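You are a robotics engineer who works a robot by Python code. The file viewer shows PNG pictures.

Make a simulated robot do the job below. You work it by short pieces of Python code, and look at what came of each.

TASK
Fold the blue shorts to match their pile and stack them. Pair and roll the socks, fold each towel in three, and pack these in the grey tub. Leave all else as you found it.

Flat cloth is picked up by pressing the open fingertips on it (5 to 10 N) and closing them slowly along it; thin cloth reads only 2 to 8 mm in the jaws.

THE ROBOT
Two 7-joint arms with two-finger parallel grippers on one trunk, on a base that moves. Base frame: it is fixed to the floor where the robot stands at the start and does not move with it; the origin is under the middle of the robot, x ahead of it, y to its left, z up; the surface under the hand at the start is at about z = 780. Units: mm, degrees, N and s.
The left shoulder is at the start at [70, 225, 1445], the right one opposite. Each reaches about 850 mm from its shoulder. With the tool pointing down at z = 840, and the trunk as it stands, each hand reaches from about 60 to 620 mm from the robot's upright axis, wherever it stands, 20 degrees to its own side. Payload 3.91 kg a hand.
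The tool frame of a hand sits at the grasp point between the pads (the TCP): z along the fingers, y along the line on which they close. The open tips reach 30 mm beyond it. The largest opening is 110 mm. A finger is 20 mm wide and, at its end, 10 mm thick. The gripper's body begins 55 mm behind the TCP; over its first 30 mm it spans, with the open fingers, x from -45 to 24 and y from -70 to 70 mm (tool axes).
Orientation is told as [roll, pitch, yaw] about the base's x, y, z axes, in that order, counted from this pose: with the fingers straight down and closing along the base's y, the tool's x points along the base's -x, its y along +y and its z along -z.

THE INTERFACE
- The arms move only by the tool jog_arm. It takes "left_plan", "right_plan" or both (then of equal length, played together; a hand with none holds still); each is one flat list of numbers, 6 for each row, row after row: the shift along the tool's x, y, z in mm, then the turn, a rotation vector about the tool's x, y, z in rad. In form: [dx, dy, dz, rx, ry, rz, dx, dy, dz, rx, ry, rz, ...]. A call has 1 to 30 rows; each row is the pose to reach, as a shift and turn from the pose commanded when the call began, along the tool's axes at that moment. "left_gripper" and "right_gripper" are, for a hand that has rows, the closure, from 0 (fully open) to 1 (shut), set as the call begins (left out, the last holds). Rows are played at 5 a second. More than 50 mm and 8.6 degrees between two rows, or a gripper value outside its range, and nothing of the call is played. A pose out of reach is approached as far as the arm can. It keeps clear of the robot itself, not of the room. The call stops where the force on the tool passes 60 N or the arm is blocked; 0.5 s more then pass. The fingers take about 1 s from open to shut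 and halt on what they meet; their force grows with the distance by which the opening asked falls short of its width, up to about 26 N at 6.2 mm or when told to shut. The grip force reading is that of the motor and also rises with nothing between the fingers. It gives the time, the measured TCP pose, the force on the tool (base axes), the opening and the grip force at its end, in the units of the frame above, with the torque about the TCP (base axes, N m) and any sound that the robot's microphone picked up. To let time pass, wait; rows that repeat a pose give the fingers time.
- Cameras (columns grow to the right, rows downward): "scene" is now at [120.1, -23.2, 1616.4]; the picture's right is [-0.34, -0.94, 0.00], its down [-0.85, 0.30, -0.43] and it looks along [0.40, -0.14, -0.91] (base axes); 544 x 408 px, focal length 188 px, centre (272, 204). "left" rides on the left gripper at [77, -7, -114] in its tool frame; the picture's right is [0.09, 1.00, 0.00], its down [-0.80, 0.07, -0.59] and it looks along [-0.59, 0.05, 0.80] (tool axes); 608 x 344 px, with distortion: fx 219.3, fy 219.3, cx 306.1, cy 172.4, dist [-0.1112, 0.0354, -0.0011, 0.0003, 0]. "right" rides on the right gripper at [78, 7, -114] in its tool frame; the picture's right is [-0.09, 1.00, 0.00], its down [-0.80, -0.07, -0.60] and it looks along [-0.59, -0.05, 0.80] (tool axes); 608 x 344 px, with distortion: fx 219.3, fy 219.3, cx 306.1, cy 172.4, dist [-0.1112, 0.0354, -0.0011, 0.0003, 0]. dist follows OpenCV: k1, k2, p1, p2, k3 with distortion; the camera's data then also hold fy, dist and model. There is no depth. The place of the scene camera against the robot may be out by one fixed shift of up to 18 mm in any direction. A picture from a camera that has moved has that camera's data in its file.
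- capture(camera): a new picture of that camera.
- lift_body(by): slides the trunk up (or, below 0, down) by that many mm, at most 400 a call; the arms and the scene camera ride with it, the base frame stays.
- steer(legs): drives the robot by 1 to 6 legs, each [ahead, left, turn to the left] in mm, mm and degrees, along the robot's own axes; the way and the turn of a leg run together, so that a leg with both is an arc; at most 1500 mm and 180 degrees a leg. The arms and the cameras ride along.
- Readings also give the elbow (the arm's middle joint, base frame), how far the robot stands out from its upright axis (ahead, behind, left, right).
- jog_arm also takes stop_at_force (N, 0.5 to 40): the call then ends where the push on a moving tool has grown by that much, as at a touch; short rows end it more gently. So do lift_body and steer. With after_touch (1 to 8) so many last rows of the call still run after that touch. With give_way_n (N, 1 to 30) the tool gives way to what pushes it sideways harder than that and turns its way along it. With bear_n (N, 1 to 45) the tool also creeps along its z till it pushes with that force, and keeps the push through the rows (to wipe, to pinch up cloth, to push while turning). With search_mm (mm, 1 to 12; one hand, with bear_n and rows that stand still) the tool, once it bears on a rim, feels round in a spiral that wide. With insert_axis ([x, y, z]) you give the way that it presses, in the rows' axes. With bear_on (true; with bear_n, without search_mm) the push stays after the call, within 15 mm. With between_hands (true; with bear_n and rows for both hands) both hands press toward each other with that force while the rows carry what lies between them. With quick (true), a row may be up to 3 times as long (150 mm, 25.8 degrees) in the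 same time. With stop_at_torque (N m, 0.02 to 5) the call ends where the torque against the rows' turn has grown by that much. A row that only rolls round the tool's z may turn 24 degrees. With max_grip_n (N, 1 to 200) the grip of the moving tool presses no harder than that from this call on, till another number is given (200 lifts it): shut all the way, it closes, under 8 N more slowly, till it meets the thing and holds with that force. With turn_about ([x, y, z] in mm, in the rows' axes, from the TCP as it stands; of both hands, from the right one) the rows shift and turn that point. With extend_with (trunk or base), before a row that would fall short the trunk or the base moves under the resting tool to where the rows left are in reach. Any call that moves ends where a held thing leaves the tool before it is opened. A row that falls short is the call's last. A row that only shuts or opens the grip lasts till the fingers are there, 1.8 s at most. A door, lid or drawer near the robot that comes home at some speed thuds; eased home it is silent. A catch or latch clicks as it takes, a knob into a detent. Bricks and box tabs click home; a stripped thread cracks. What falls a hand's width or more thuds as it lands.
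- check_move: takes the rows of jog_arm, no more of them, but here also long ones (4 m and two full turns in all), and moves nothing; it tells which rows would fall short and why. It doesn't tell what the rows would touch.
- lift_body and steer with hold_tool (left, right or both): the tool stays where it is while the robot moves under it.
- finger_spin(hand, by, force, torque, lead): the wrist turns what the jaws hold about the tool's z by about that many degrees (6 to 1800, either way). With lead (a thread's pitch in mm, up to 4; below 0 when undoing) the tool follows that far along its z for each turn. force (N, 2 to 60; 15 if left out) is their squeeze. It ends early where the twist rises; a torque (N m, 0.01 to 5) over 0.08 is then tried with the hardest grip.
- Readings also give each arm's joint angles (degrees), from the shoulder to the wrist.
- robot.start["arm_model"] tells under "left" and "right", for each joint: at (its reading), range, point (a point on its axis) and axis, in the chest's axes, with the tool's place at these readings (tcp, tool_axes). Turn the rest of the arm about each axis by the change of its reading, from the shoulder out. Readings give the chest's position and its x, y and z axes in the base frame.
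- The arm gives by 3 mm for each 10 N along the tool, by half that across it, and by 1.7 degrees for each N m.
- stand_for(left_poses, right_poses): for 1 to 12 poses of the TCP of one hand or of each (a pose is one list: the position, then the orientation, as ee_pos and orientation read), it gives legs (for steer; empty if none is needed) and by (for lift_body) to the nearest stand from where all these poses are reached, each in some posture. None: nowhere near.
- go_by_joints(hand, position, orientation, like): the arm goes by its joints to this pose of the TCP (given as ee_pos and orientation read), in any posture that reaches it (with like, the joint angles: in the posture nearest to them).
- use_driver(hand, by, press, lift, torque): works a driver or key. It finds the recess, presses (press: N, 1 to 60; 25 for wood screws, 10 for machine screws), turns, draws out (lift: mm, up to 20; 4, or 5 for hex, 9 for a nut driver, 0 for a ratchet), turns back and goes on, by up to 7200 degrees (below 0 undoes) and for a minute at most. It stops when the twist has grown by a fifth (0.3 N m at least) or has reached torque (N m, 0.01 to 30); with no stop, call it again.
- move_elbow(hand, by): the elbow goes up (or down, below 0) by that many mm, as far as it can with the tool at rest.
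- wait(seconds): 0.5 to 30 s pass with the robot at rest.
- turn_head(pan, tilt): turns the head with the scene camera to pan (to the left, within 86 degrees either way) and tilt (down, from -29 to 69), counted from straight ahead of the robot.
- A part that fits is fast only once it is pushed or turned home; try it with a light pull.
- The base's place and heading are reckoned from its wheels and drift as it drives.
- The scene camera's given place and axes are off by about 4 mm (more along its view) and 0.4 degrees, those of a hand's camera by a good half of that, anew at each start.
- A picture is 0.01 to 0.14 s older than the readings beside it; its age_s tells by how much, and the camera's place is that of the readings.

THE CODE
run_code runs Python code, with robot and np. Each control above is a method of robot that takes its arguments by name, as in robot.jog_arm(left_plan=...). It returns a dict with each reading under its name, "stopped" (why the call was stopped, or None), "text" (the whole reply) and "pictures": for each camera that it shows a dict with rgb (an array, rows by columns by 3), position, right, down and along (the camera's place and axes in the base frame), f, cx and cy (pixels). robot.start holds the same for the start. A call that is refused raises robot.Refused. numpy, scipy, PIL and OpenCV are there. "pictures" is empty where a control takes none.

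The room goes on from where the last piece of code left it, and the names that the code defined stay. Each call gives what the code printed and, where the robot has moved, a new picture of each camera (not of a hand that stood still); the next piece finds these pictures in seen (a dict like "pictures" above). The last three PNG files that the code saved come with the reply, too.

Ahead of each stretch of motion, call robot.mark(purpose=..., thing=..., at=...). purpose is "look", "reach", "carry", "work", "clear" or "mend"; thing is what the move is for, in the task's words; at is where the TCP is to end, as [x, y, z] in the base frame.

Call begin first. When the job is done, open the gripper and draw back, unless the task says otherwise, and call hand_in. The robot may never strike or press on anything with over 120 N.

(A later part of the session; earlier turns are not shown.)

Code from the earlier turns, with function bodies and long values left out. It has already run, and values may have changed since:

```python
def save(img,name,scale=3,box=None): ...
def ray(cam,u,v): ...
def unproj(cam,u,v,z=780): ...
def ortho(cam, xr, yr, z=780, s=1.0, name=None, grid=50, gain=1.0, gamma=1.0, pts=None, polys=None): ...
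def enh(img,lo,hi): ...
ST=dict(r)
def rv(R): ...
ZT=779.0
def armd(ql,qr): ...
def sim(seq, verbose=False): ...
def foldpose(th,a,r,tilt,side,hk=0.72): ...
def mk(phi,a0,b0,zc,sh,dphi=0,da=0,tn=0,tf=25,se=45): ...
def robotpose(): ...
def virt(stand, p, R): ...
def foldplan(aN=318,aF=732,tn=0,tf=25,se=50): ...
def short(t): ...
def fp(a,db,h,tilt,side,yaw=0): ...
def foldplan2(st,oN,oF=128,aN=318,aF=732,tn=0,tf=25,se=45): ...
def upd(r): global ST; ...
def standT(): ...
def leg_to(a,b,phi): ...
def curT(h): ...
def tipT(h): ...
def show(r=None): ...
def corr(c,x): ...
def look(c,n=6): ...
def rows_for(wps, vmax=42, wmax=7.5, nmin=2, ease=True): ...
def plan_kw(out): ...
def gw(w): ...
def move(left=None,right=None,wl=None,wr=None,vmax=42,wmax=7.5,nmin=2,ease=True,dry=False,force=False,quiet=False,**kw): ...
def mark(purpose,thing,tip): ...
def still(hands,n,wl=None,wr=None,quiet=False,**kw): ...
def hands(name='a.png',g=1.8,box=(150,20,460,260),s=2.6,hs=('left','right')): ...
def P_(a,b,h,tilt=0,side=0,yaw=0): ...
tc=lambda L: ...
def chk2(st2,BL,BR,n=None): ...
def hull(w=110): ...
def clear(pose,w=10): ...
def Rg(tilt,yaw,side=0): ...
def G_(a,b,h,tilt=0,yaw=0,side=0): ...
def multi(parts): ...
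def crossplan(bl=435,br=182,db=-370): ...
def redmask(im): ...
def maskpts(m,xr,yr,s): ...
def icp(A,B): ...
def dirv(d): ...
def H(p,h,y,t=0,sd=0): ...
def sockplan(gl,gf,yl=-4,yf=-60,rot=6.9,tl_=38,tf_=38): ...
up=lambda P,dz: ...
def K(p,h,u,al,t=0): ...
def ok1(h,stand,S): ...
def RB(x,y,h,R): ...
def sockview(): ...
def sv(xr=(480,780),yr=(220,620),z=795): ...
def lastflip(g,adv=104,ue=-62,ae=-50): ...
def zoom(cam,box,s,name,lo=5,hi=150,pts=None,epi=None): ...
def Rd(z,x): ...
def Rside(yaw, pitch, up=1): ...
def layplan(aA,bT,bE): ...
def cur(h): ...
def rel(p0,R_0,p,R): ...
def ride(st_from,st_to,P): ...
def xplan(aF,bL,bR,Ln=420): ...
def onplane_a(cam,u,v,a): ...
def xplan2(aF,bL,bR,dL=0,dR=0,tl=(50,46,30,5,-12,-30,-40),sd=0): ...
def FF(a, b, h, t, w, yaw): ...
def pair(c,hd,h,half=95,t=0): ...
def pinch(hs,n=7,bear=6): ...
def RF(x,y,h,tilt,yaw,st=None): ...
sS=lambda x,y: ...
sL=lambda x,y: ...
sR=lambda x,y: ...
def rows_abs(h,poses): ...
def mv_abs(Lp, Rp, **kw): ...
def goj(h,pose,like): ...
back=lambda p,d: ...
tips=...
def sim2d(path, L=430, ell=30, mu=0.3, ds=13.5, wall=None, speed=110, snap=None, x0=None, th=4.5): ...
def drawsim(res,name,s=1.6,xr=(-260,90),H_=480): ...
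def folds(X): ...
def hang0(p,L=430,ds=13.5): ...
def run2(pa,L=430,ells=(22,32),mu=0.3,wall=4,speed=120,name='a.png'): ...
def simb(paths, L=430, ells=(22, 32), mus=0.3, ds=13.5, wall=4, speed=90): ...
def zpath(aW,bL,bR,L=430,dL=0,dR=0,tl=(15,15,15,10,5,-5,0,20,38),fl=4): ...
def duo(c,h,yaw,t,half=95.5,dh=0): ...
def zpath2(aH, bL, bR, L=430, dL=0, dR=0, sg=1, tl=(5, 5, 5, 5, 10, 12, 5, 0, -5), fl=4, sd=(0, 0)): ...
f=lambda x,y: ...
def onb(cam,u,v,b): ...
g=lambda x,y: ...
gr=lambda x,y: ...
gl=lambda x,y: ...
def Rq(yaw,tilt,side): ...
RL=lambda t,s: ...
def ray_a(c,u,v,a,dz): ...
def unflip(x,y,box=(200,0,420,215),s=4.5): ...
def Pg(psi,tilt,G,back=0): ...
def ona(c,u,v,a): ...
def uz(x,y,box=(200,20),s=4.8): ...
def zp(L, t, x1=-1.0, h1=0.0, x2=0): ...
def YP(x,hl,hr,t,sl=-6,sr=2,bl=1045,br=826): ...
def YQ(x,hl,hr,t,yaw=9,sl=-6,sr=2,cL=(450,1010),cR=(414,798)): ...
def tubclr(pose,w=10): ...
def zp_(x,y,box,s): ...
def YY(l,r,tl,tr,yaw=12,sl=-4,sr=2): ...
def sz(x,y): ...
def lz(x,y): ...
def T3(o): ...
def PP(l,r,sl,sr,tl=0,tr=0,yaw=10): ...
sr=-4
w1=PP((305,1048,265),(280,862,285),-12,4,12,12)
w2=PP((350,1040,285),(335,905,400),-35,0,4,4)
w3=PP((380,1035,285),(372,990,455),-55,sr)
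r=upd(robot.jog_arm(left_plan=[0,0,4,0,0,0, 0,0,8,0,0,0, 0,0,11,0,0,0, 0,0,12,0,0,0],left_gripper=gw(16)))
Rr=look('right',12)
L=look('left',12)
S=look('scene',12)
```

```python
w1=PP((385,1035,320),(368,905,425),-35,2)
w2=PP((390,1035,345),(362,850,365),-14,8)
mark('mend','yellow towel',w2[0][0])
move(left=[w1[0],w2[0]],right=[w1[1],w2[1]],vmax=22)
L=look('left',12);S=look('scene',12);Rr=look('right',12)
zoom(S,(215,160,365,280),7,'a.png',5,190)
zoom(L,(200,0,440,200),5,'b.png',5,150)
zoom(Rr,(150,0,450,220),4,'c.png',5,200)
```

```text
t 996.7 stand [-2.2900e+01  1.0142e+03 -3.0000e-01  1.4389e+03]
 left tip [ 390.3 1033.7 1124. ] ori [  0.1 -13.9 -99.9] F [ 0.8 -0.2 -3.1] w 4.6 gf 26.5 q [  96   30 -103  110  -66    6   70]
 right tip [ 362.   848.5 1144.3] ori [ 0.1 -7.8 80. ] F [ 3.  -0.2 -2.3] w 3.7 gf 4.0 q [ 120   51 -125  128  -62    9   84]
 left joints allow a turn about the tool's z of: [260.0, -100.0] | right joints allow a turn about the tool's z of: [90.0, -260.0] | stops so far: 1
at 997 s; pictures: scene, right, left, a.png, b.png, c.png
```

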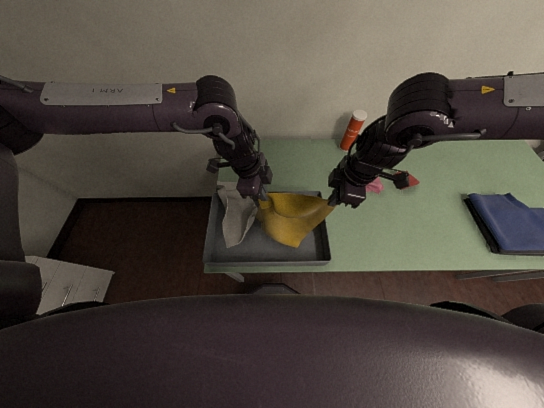

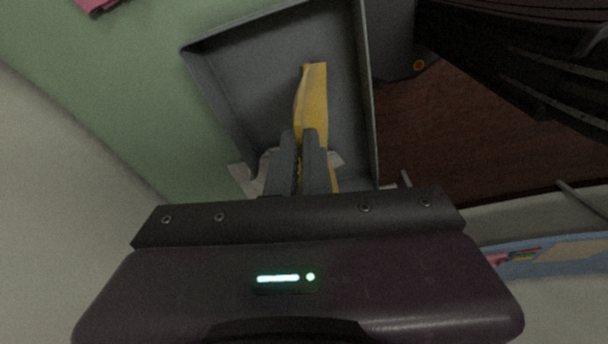

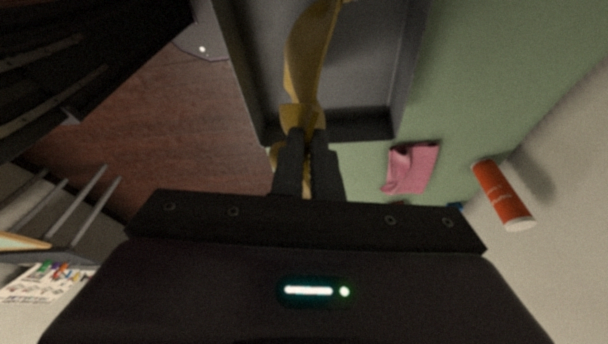

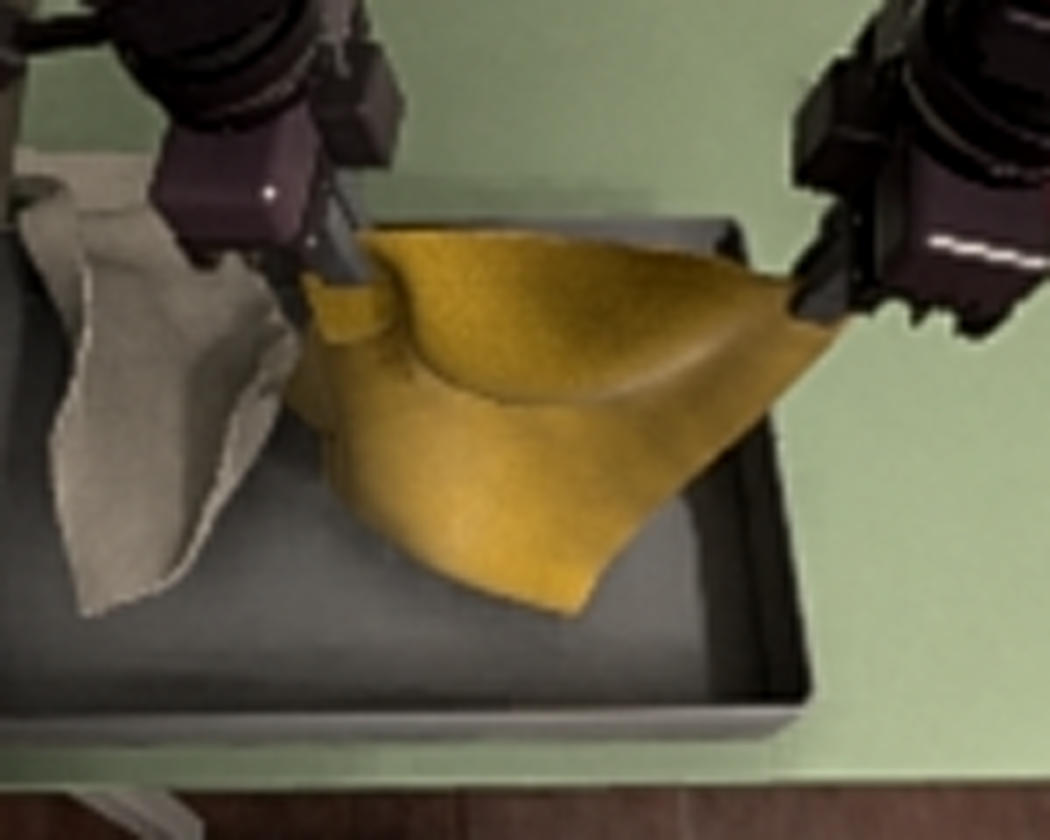

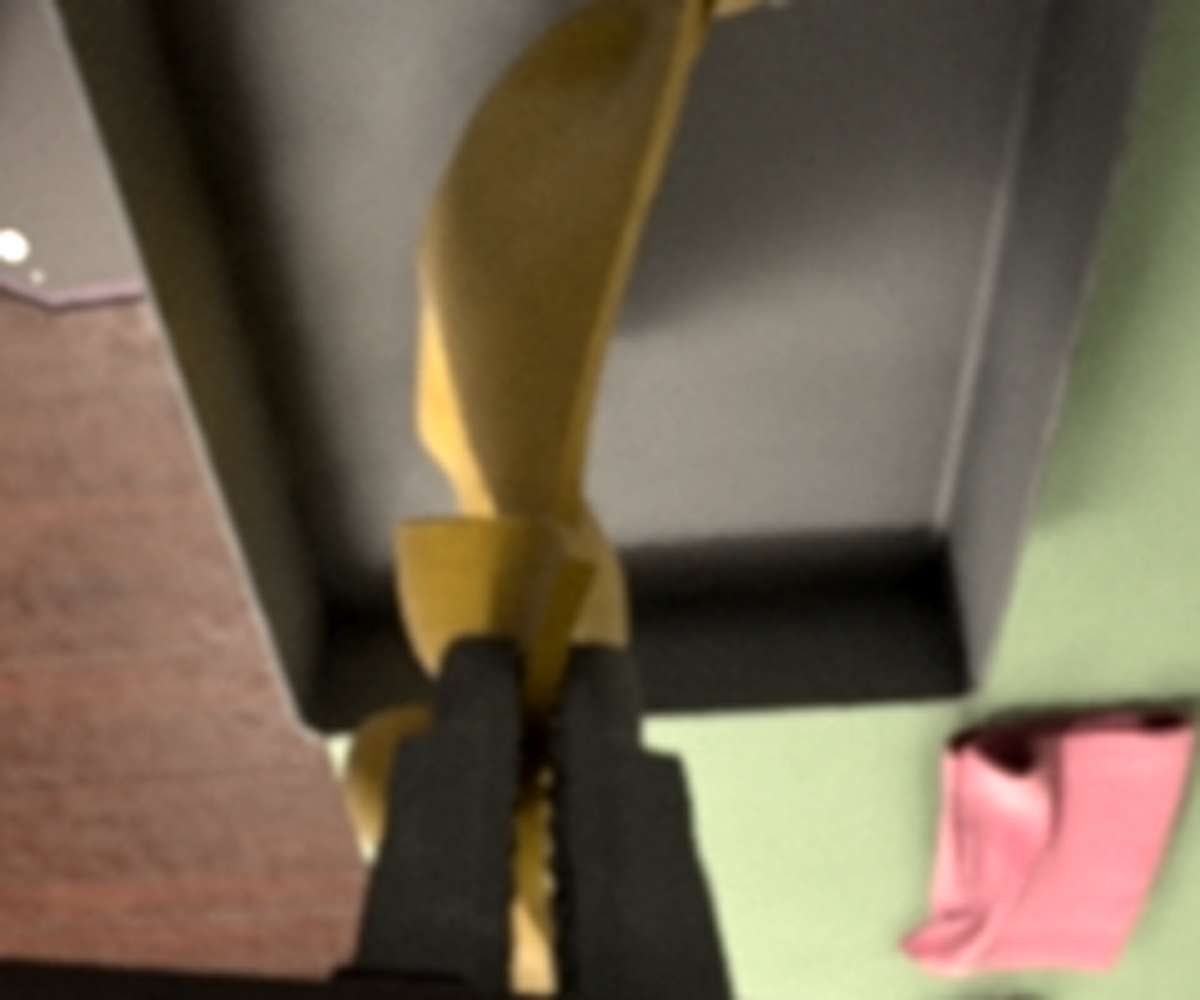

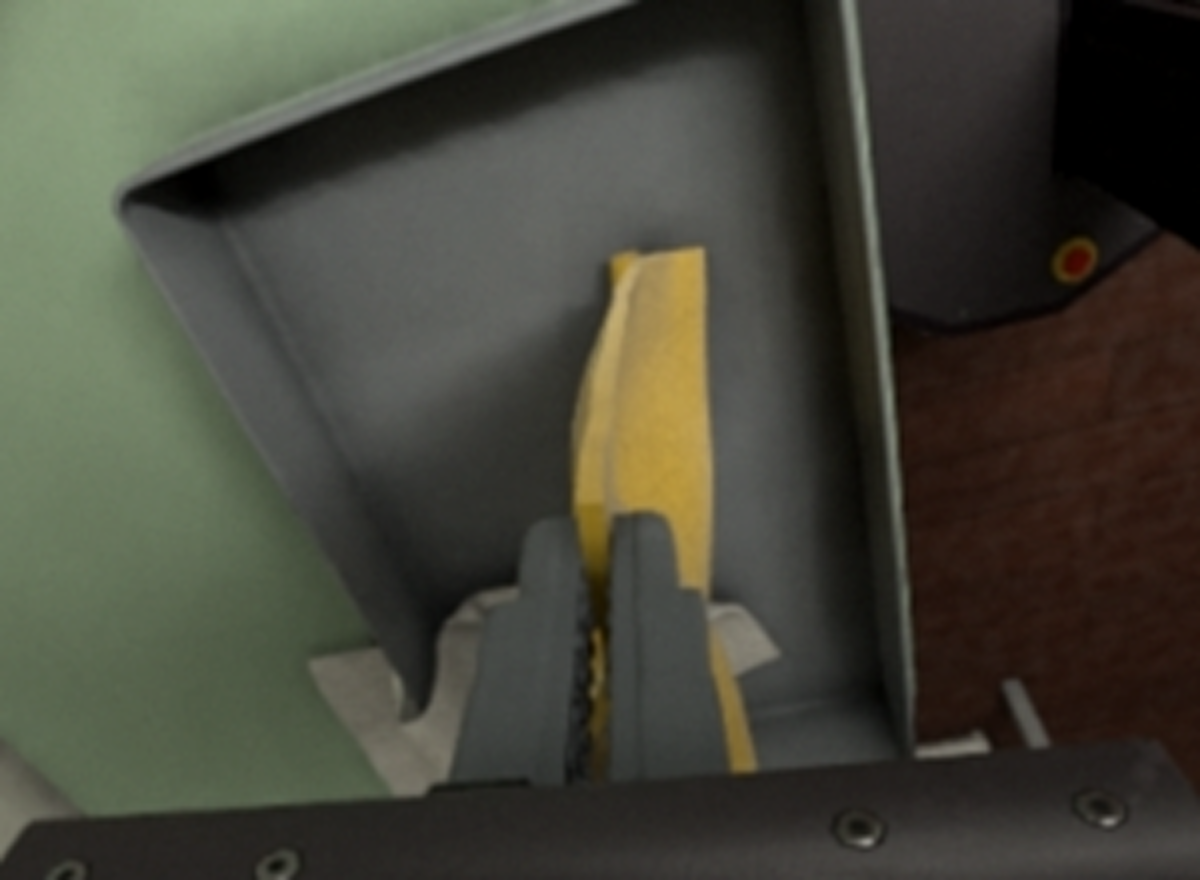

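```python
zs=[ZT+h for h in (20,40,60,80,100,120,140)]
zoom(S,(240,185,300,245),17,'a.png',20,190,epi=[(L,354,0.5,zs)])
zoom(L,(265,85,345,165),13,'b.png',10,120)
print([tuple(np.round(unproj(L,354,0.5,z)-[0,0,ZT]).astype(int).tolist()) for z in zs])
```

```text
[(465, 1054, 20), (462, 1058, 40), (460, 1062, 60), (457, 1066, 80), (454, 1070, 100), (451, 1074, 120), (448, 1078, 140)]
at 997 s; pictures: a.png, b.png
```

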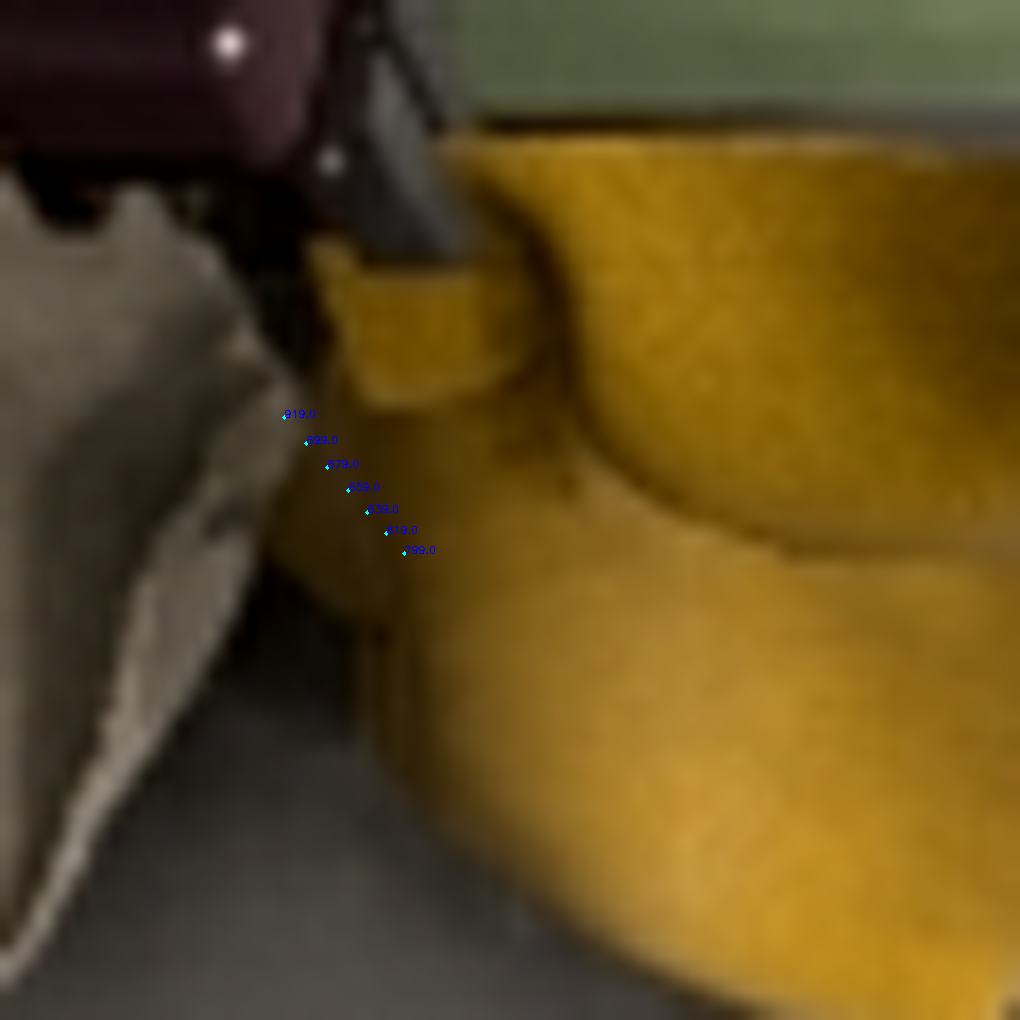

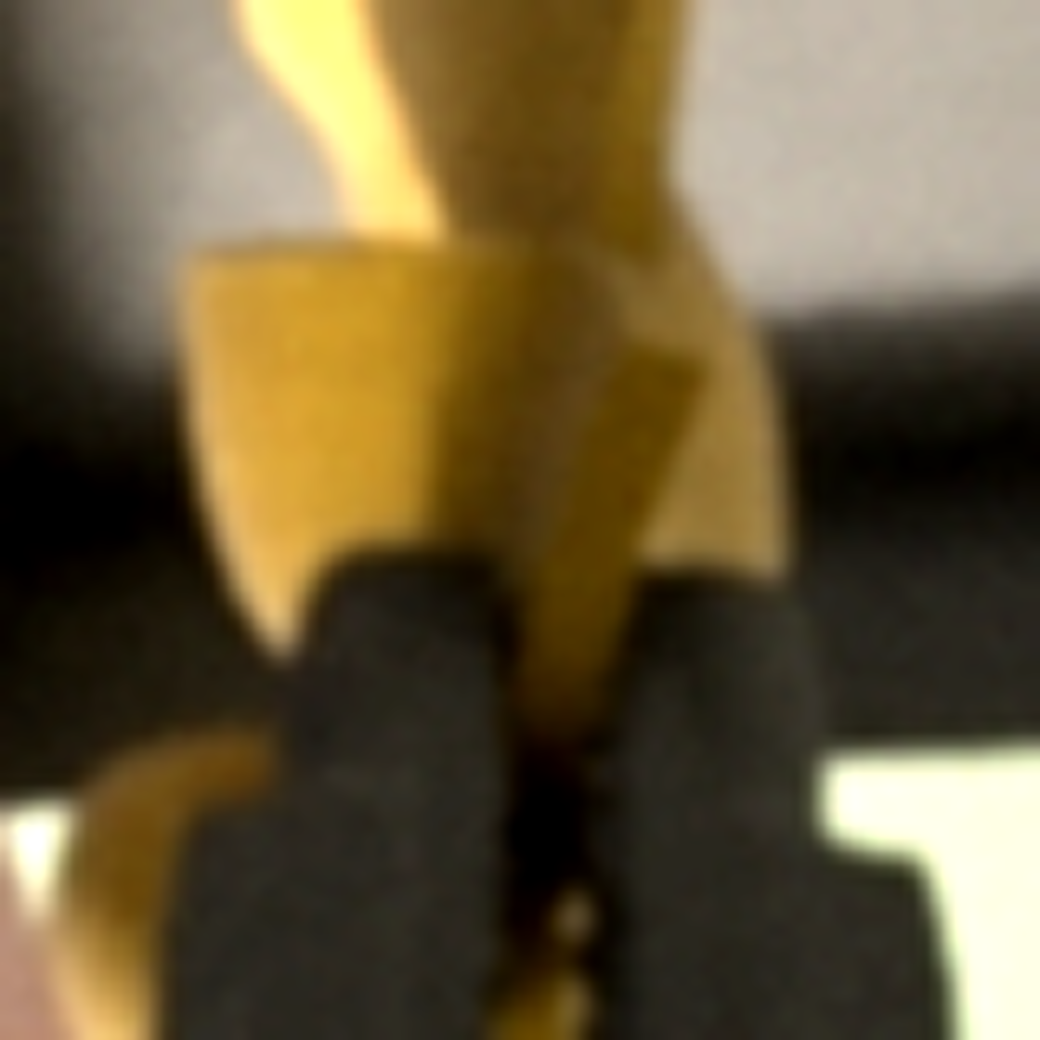

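```python
w1=PP((385,1035,315),(368,905,425),-35,2)
w3=PP((380,1032,290),(372,990,462),-60,-4)
mark('mend','yellow towel',w3[0][0])
move(left=[w1[0],w3[0]],right=[w1[1],w3[1]],vmax=28,quiet=True)
still(['left'],3,wl=30,quiet=True)
L0=look('left',8)
pl=PP((392,1075,300),(0,0,0),-62,0)[0]
move(left=[pl],vmax=20)
L=look('left',12);S=look('scene',12);Rr=look('right',12)
zoom(S,(235,160,315,255),11,'a.png',5,190)
zoom(L,(220,20,400,200),6,'b.png',5,130)
zoom(L0,(220,20,400,200),6,'c.png',5,130)
```

```text
t 1005.0 stand [-2.2900e+01  1.0142e+03 -3.0000e-01  1.4400e+03]
 left tip [ 392.2 1074.4 1079.5] ori [ -0.2 -62.  -99.8] F [-1.1 -2.4 -3.9] w 29.7 gf 0.1 q [  71   57 -103  100  -28   38   38]
 right tip [ 372.2  991.2 1240.7] ori [ 0.   3.6 80. ] F [ 2.5 -0.9 -0.9] w 3.7 gf 3.8 q [ 128   13 -111  110  -70   31  104]
 left joints allow a turn about the tool's z of: [230.0, -150.0] | stops so far: 1
at 1008 s; pictures: scene, right, left, a.png, b.png, c.png
```

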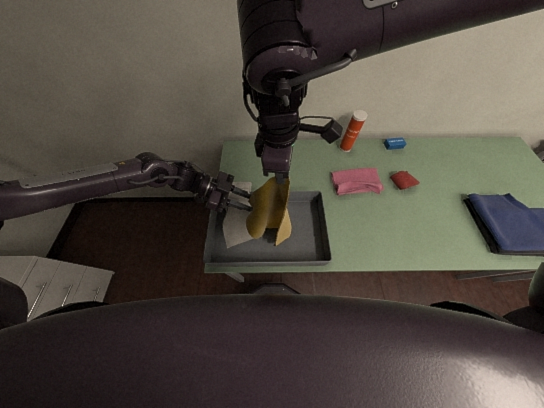

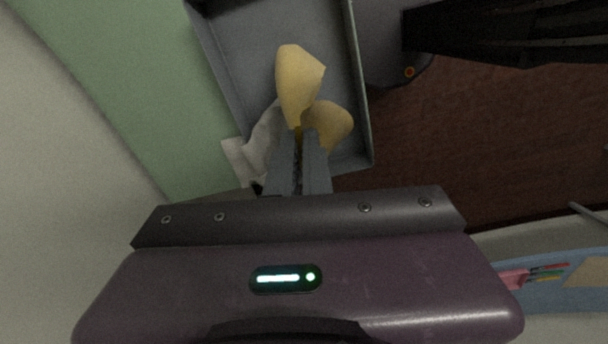

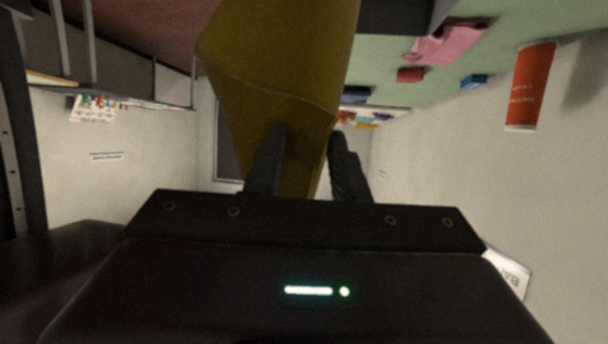

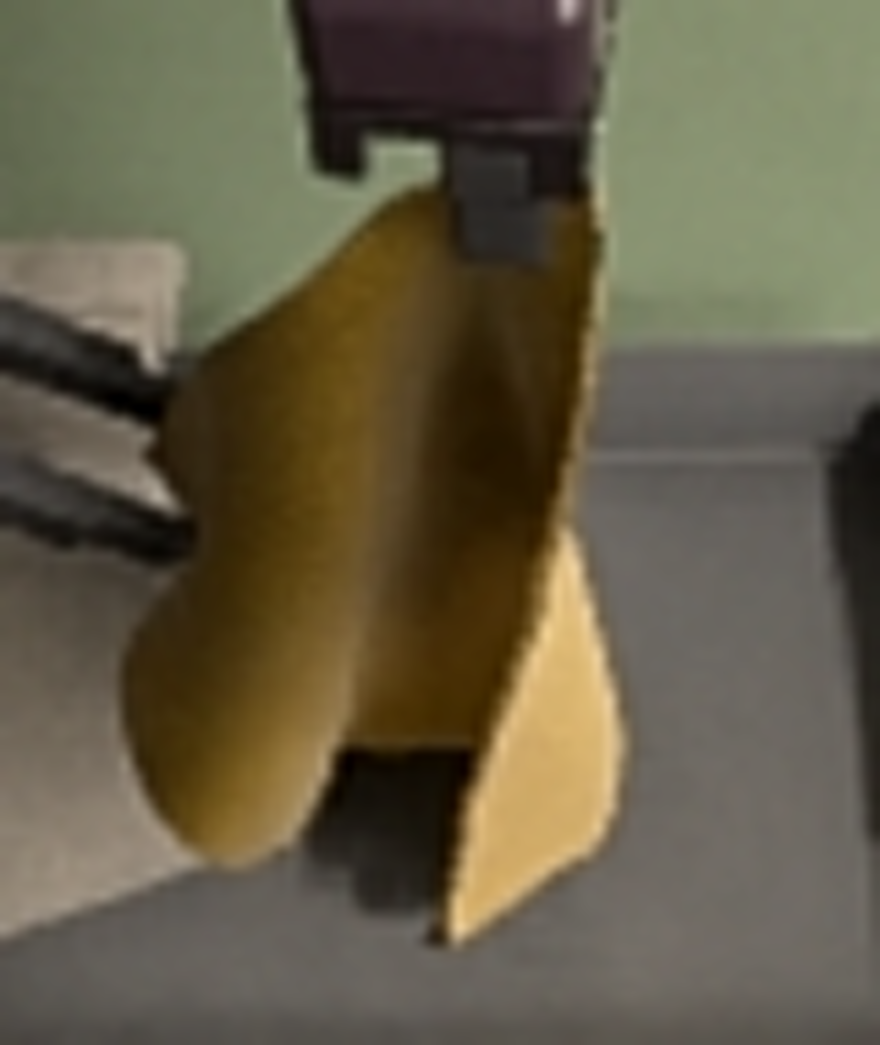

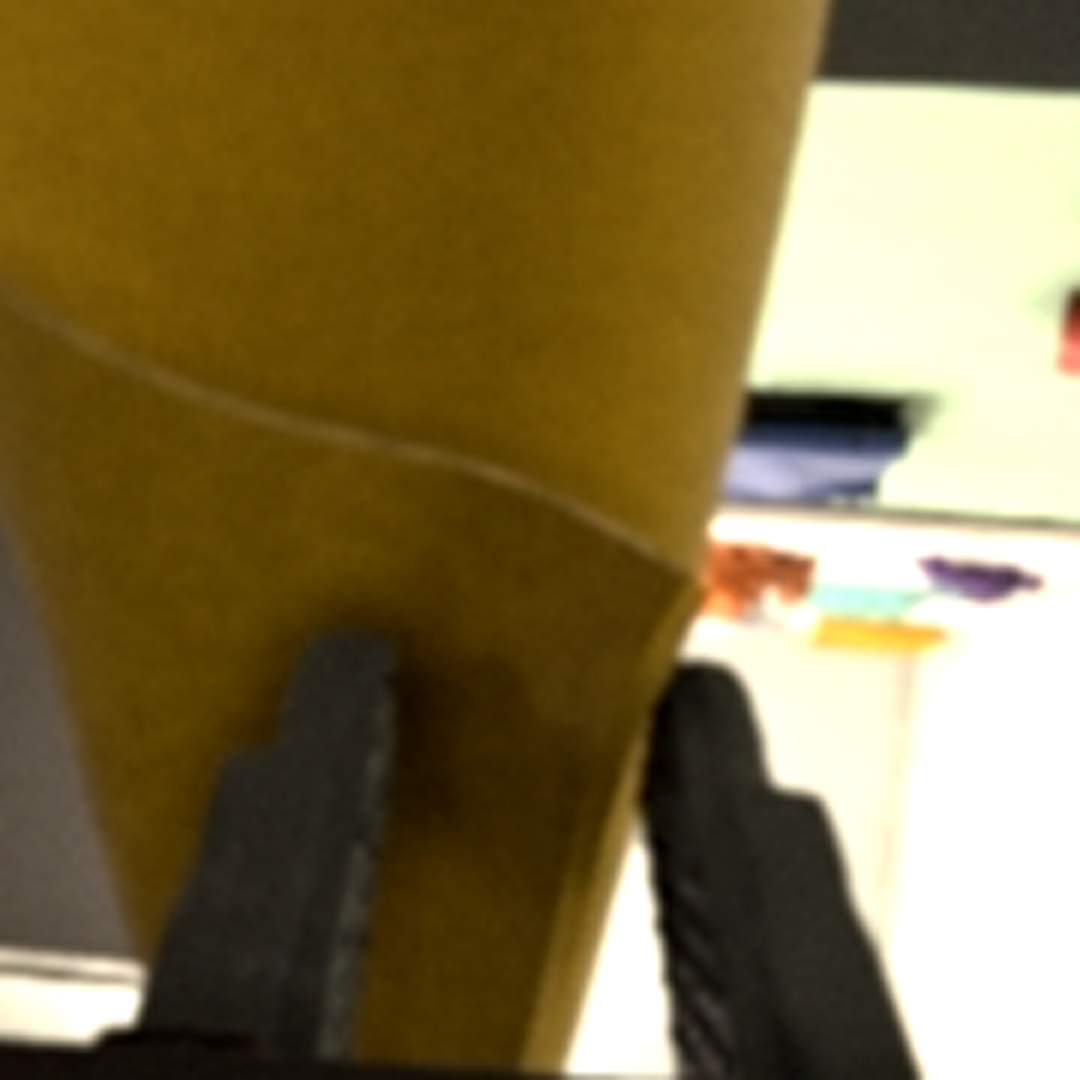

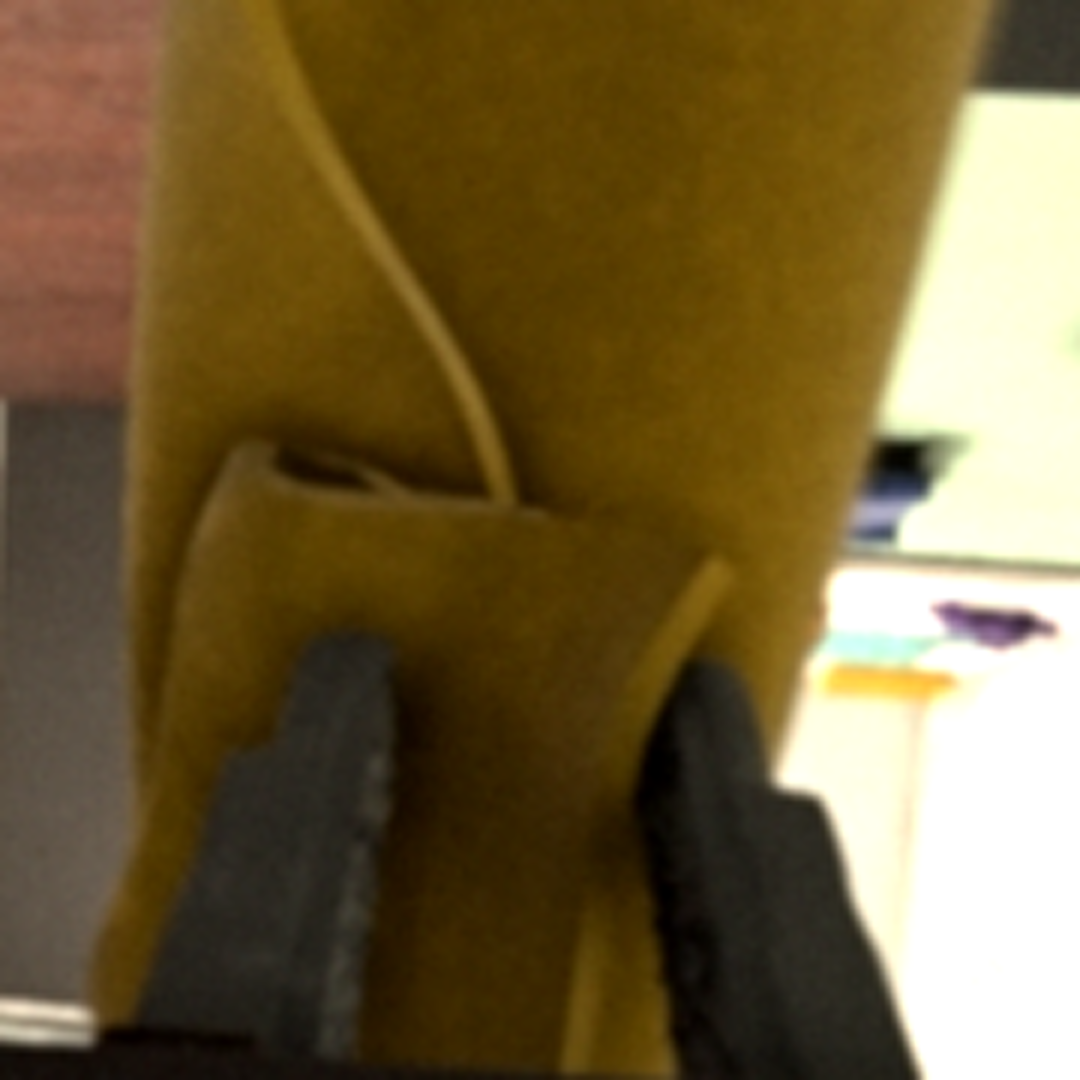

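```python
def sz(x,y): return 235+x/11-0.5,160+y/11-0.5
def lz(x,y): return 220+x/6-0.5,20+y/6-0.5
T3([(S,*sz(148,455)),(L,*lz(690,580))])
p,R=curT('left');print(p,np.round(R,2))
tp=tips((tipT('left'),R),30);print(np.round(np.array(tp)-[0,0,ZT]))
for uv in [(690,580),(620,800),(545,1060),(350,435),(0,290)]:
    d=ray(L,*lz(*uv));print(uv,[tuple(np.round(L['position']+t*d-[0,0,ZT]).astype(int).tolist()) for t in (130,145,160,175,190)])
im=zoom(S,(235,160,315,255),11,'a.png',5,160,pts=tp+[L['position']+t*ray(L,*lz(690,580)) for t in (130,145,160,175,190)])
zoom(L,(150,0,450,220),4,'b.png',5,130)
```

```text
[ 410. 1095.  282.] [array([ 0. , -0.2]), array([-1.1, -0.7])]
[ 396.84369547 1100.47566596 1093.6       ] [[ 0.08  0.98 -0.15]
 [ 0.46 -0.17 -0.87]
 [-0.88 -0.   -0.47]]
[[ 377. 1072.  309.]
 [ 378. 1082.  292.]
 [ 406. 1067.  309.]
 [ 408. 1076.  292.]]
(690, 580) [(411, 1107, 284), (411, 1092, 283), (411, 1077, 281), (411, 1062, 279), (410, 1048, 277)]
(620, 800) [(406, 1107, 306), (406, 1092, 307), (405, 1077, 307), (404, 1062, 308), (403, 1047, 309)]
(545, 1060) [(402, 1111, 332), (400, 1096, 335), (399, 1082, 339), (398, 1068, 343), (396, 1053, 347)]
(350, 435) [(379, 1114, 274), (375, 1099, 271), (371, 1085, 268), (367, 1071, 265), (363, 1057, 262)]
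(0, 290) [(350, 1128, 265), (343, 1115, 261), (336, 1103, 258), (329, 1090, 254), (321, 1078, 250)]
at 1008 s; pictures: a.png, b.png
```

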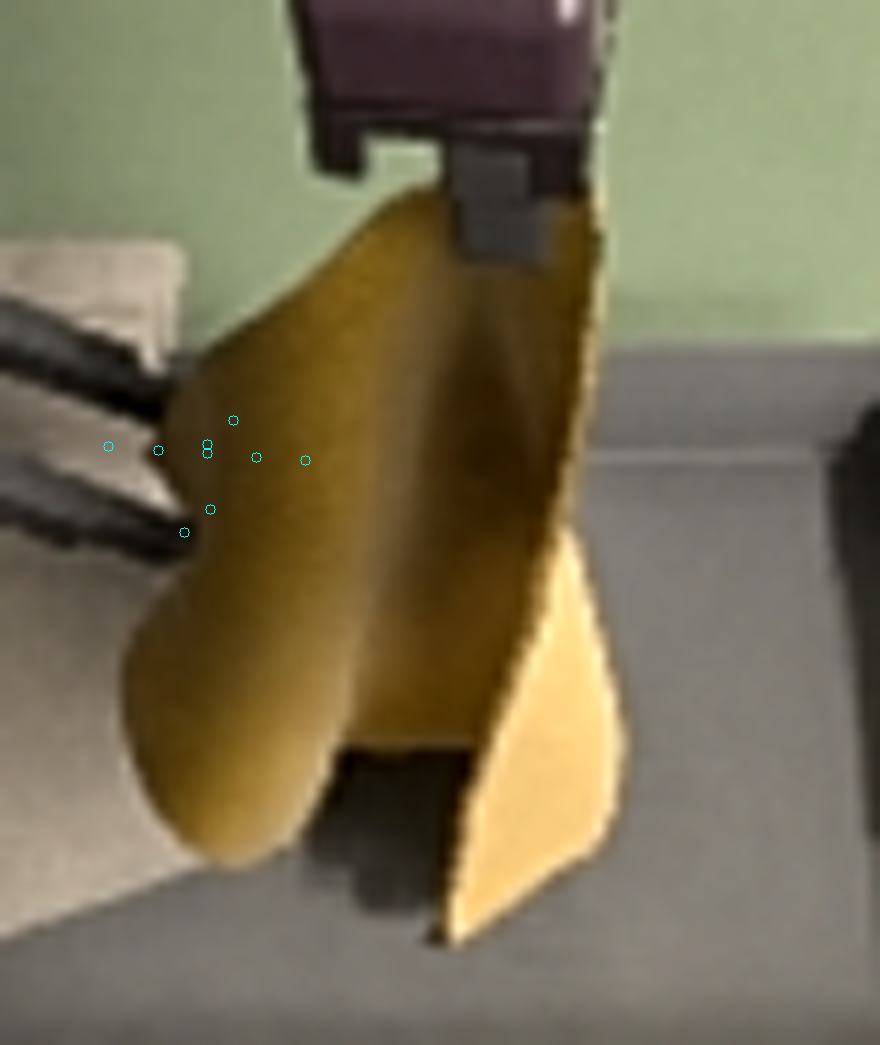

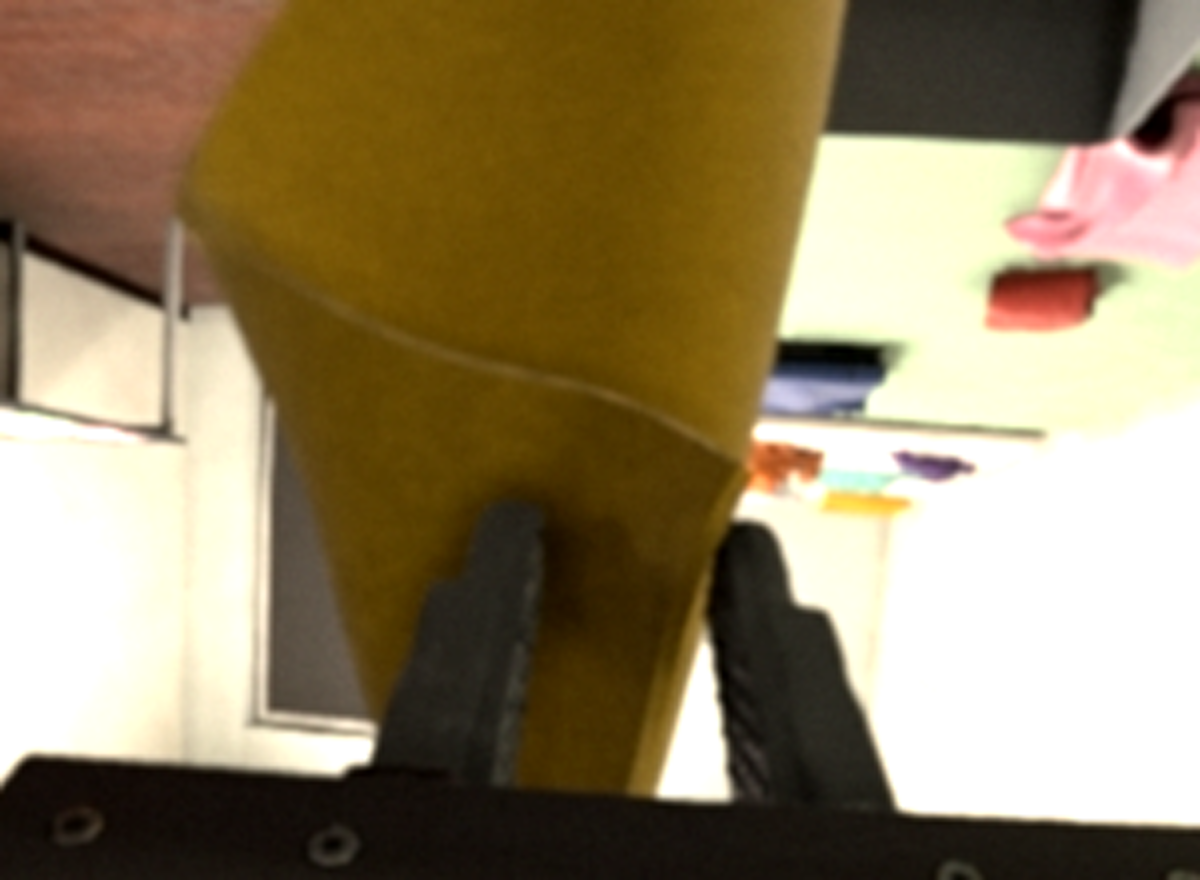

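```python
mark('reach','yellow towel',tipT('left'))
r=upd(robot.jog_arm(left_plan=[0,0,-3,0,0,0]+[0,0,-5,0,0,0]*4,left_gripper=1.0));print(ST['left_grip_width'],ST['left_grip_force'])
L0=look('left',8);zoom(L0,(220,20,400,200),6,'c.png',5,130)
if 2.5<ST['left_grip_width']<5:
    w1=PP((400,1055,345),(375,915,445),-38,3)
    w2=PP((410,1030,385),(372,842,392),-14,8)
    mark('work','yellow towel',w2[0][0])
    move(left=[w1[0],w2[0]],right=[w1[1],w2[1]],vmax=25)
    L=look('left',12);S=look('scene',12);Rr=look('right',12)
    zoom(S,(215,150,365,280),7,'a.png',5,190)
    save(np.hstack([enh(L['rgb'],5,150)[0:220,190:430],enh(Rr['rgb'],5,200)[0:220,180:420]]),'b.png',2.6)
```

```text
3.3 12.9
t 1012.2 stand [-2.2900e+01  1.0142e+03 -3.0000e-01  1.4385e+03]
 left tip [ 409.  1029.3 1163.6] ori [   0.4  -13.5 -100.2] F [-1.7 -1.1 -3. ] w 2.9 gf 26.2 q [ 101   29 -100  107  -69   12   70]
 right tip [ 371.8  840.7 1171.9] ori [-0.1 -7.8 80.2] F [0.6 2.4 0. ] w 3.7 gf 4.0 q [ 126   51 -126  127  -64   14   83]
 left joints allow a turn about the tool's z of: [260.0, -100.0] | right joints allow a turn about the tool's z of: [90.0, -260.0] | stops so far: 1
at 1014 s; pictures: scene, right, left, c.png, a.png, b.png
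```

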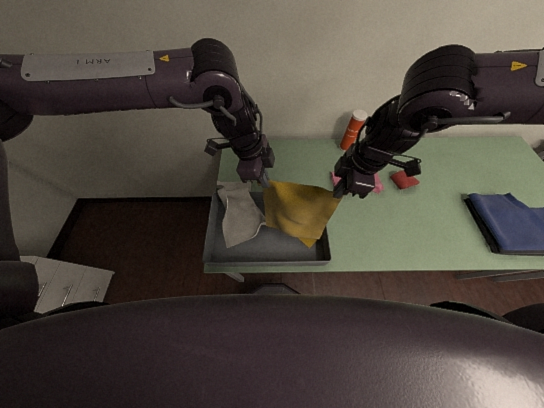

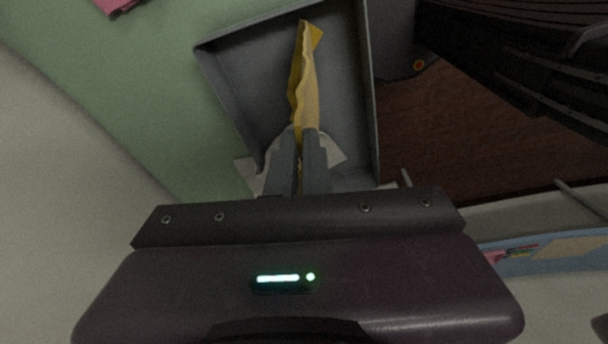

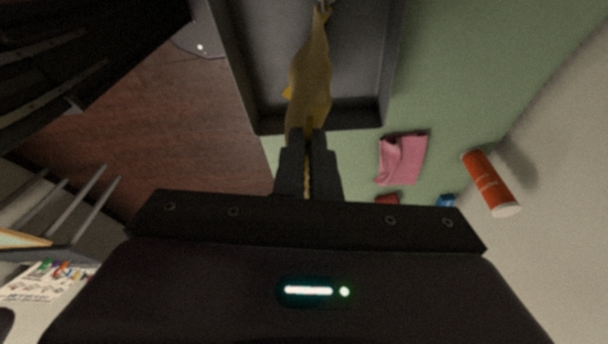

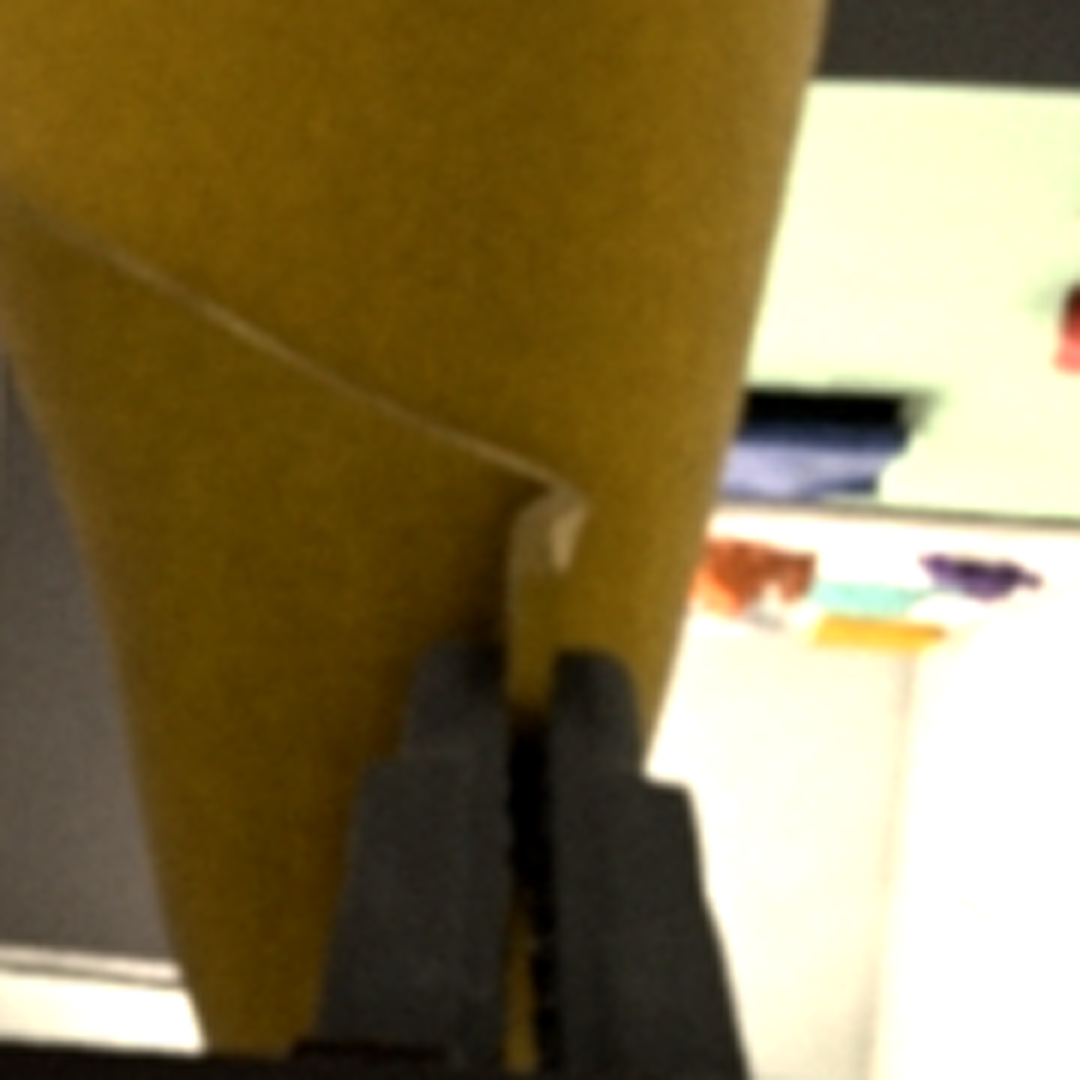

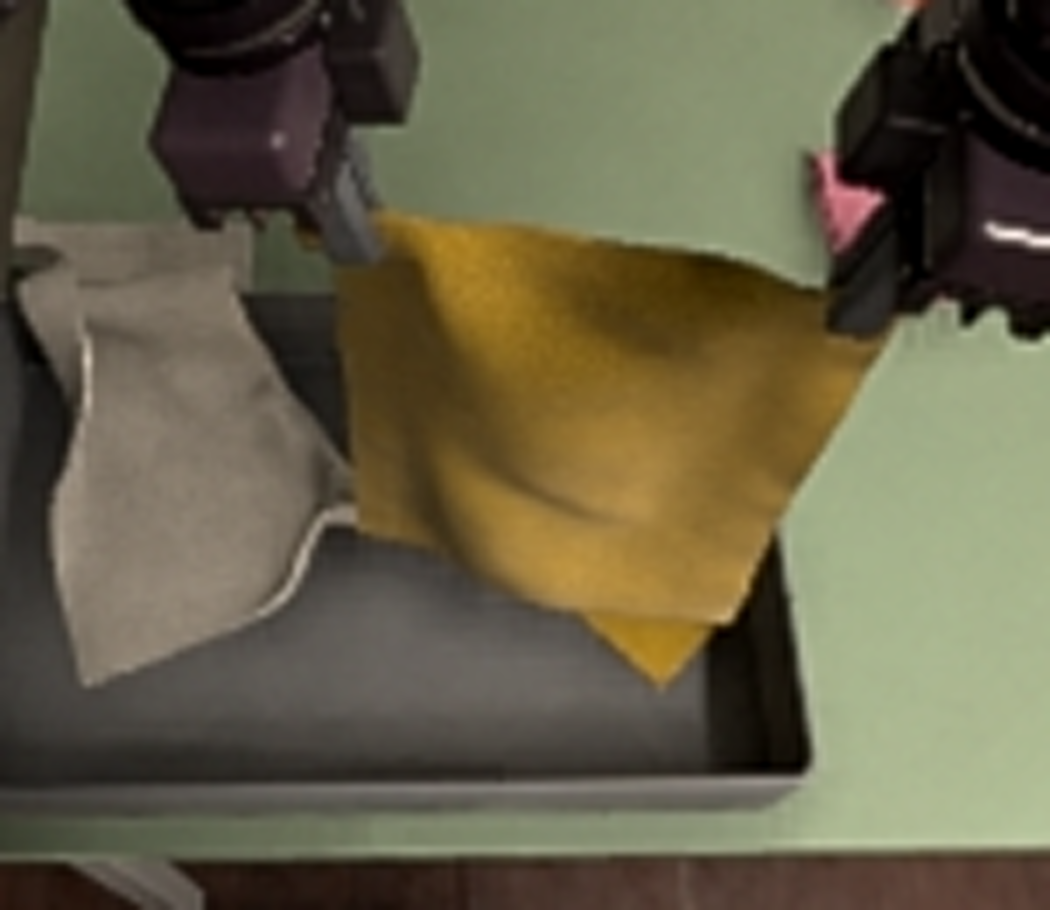

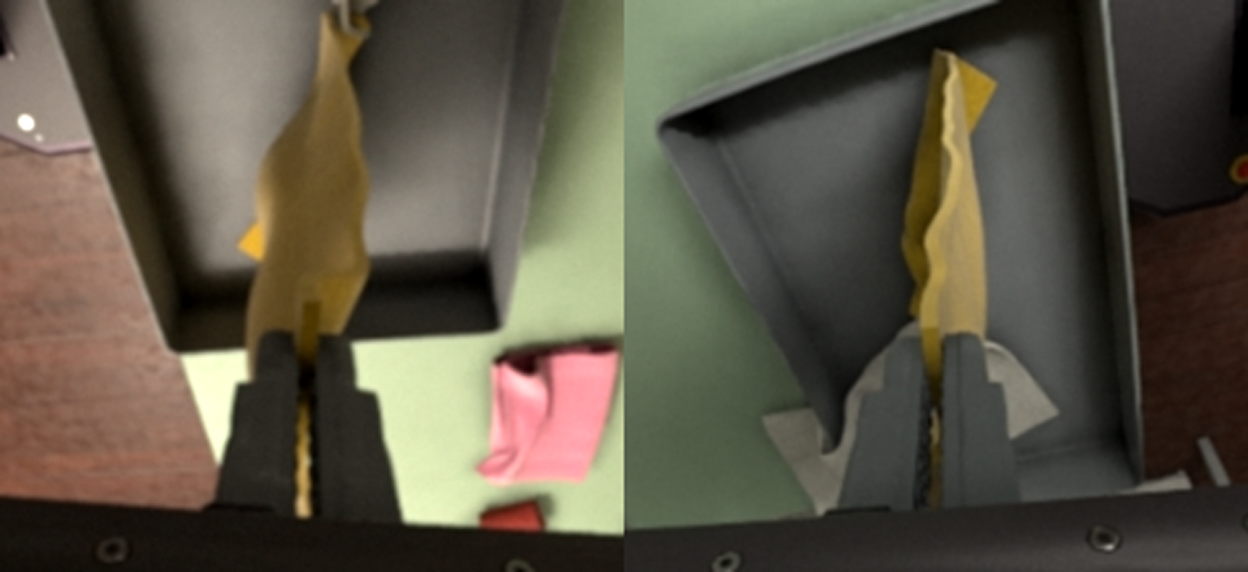

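```python
def sz(x,y): return 215+x/7-0.5,150+y/7-0.5
T3([(S,*sz(660,688)),(Rr,180+(996-624)/2.6-.5,85/2.6-.5)])
T3([(S,*sz(660,688)),(L,190+238/2.6-.5,243/2.6-.5)])
T3([(S,*sz(735,622)),(Rr,180+(950-624)/2.6-.5,55/2.6-.5)])
T3([(S,*sz(352,515)),(L,190+345/2.6-.5,22/2.6-.5)])
zoom(L,(280,0,370,70),12,'b.png',5,130)
ortho(S,(240,720),(760,1330),783,1.8,'a.png',50,1.5);
print(ST['left_wrist_force'],ST['right_wrist_force'])
```

```text
[325. 849.   0.] [array([-0.2, -0.3]), array([ 0.4, -0.6])]
[323. 850.  -3.] [array([-0.4,  0.3]), array([0.6, 0.7])]
[353. 810.  52.] [array([-0.4, -0.5]), array([ 0.9, -1.3])]
[ 431. 1042.   36.] [array([ 0.8, -0.6]), array([-1.4, -2.2])]
[-1.9, -0.6, -3.0] [1.2, 2.2, 0.0]
at 1014 s; pictures: b.png, a.png
```

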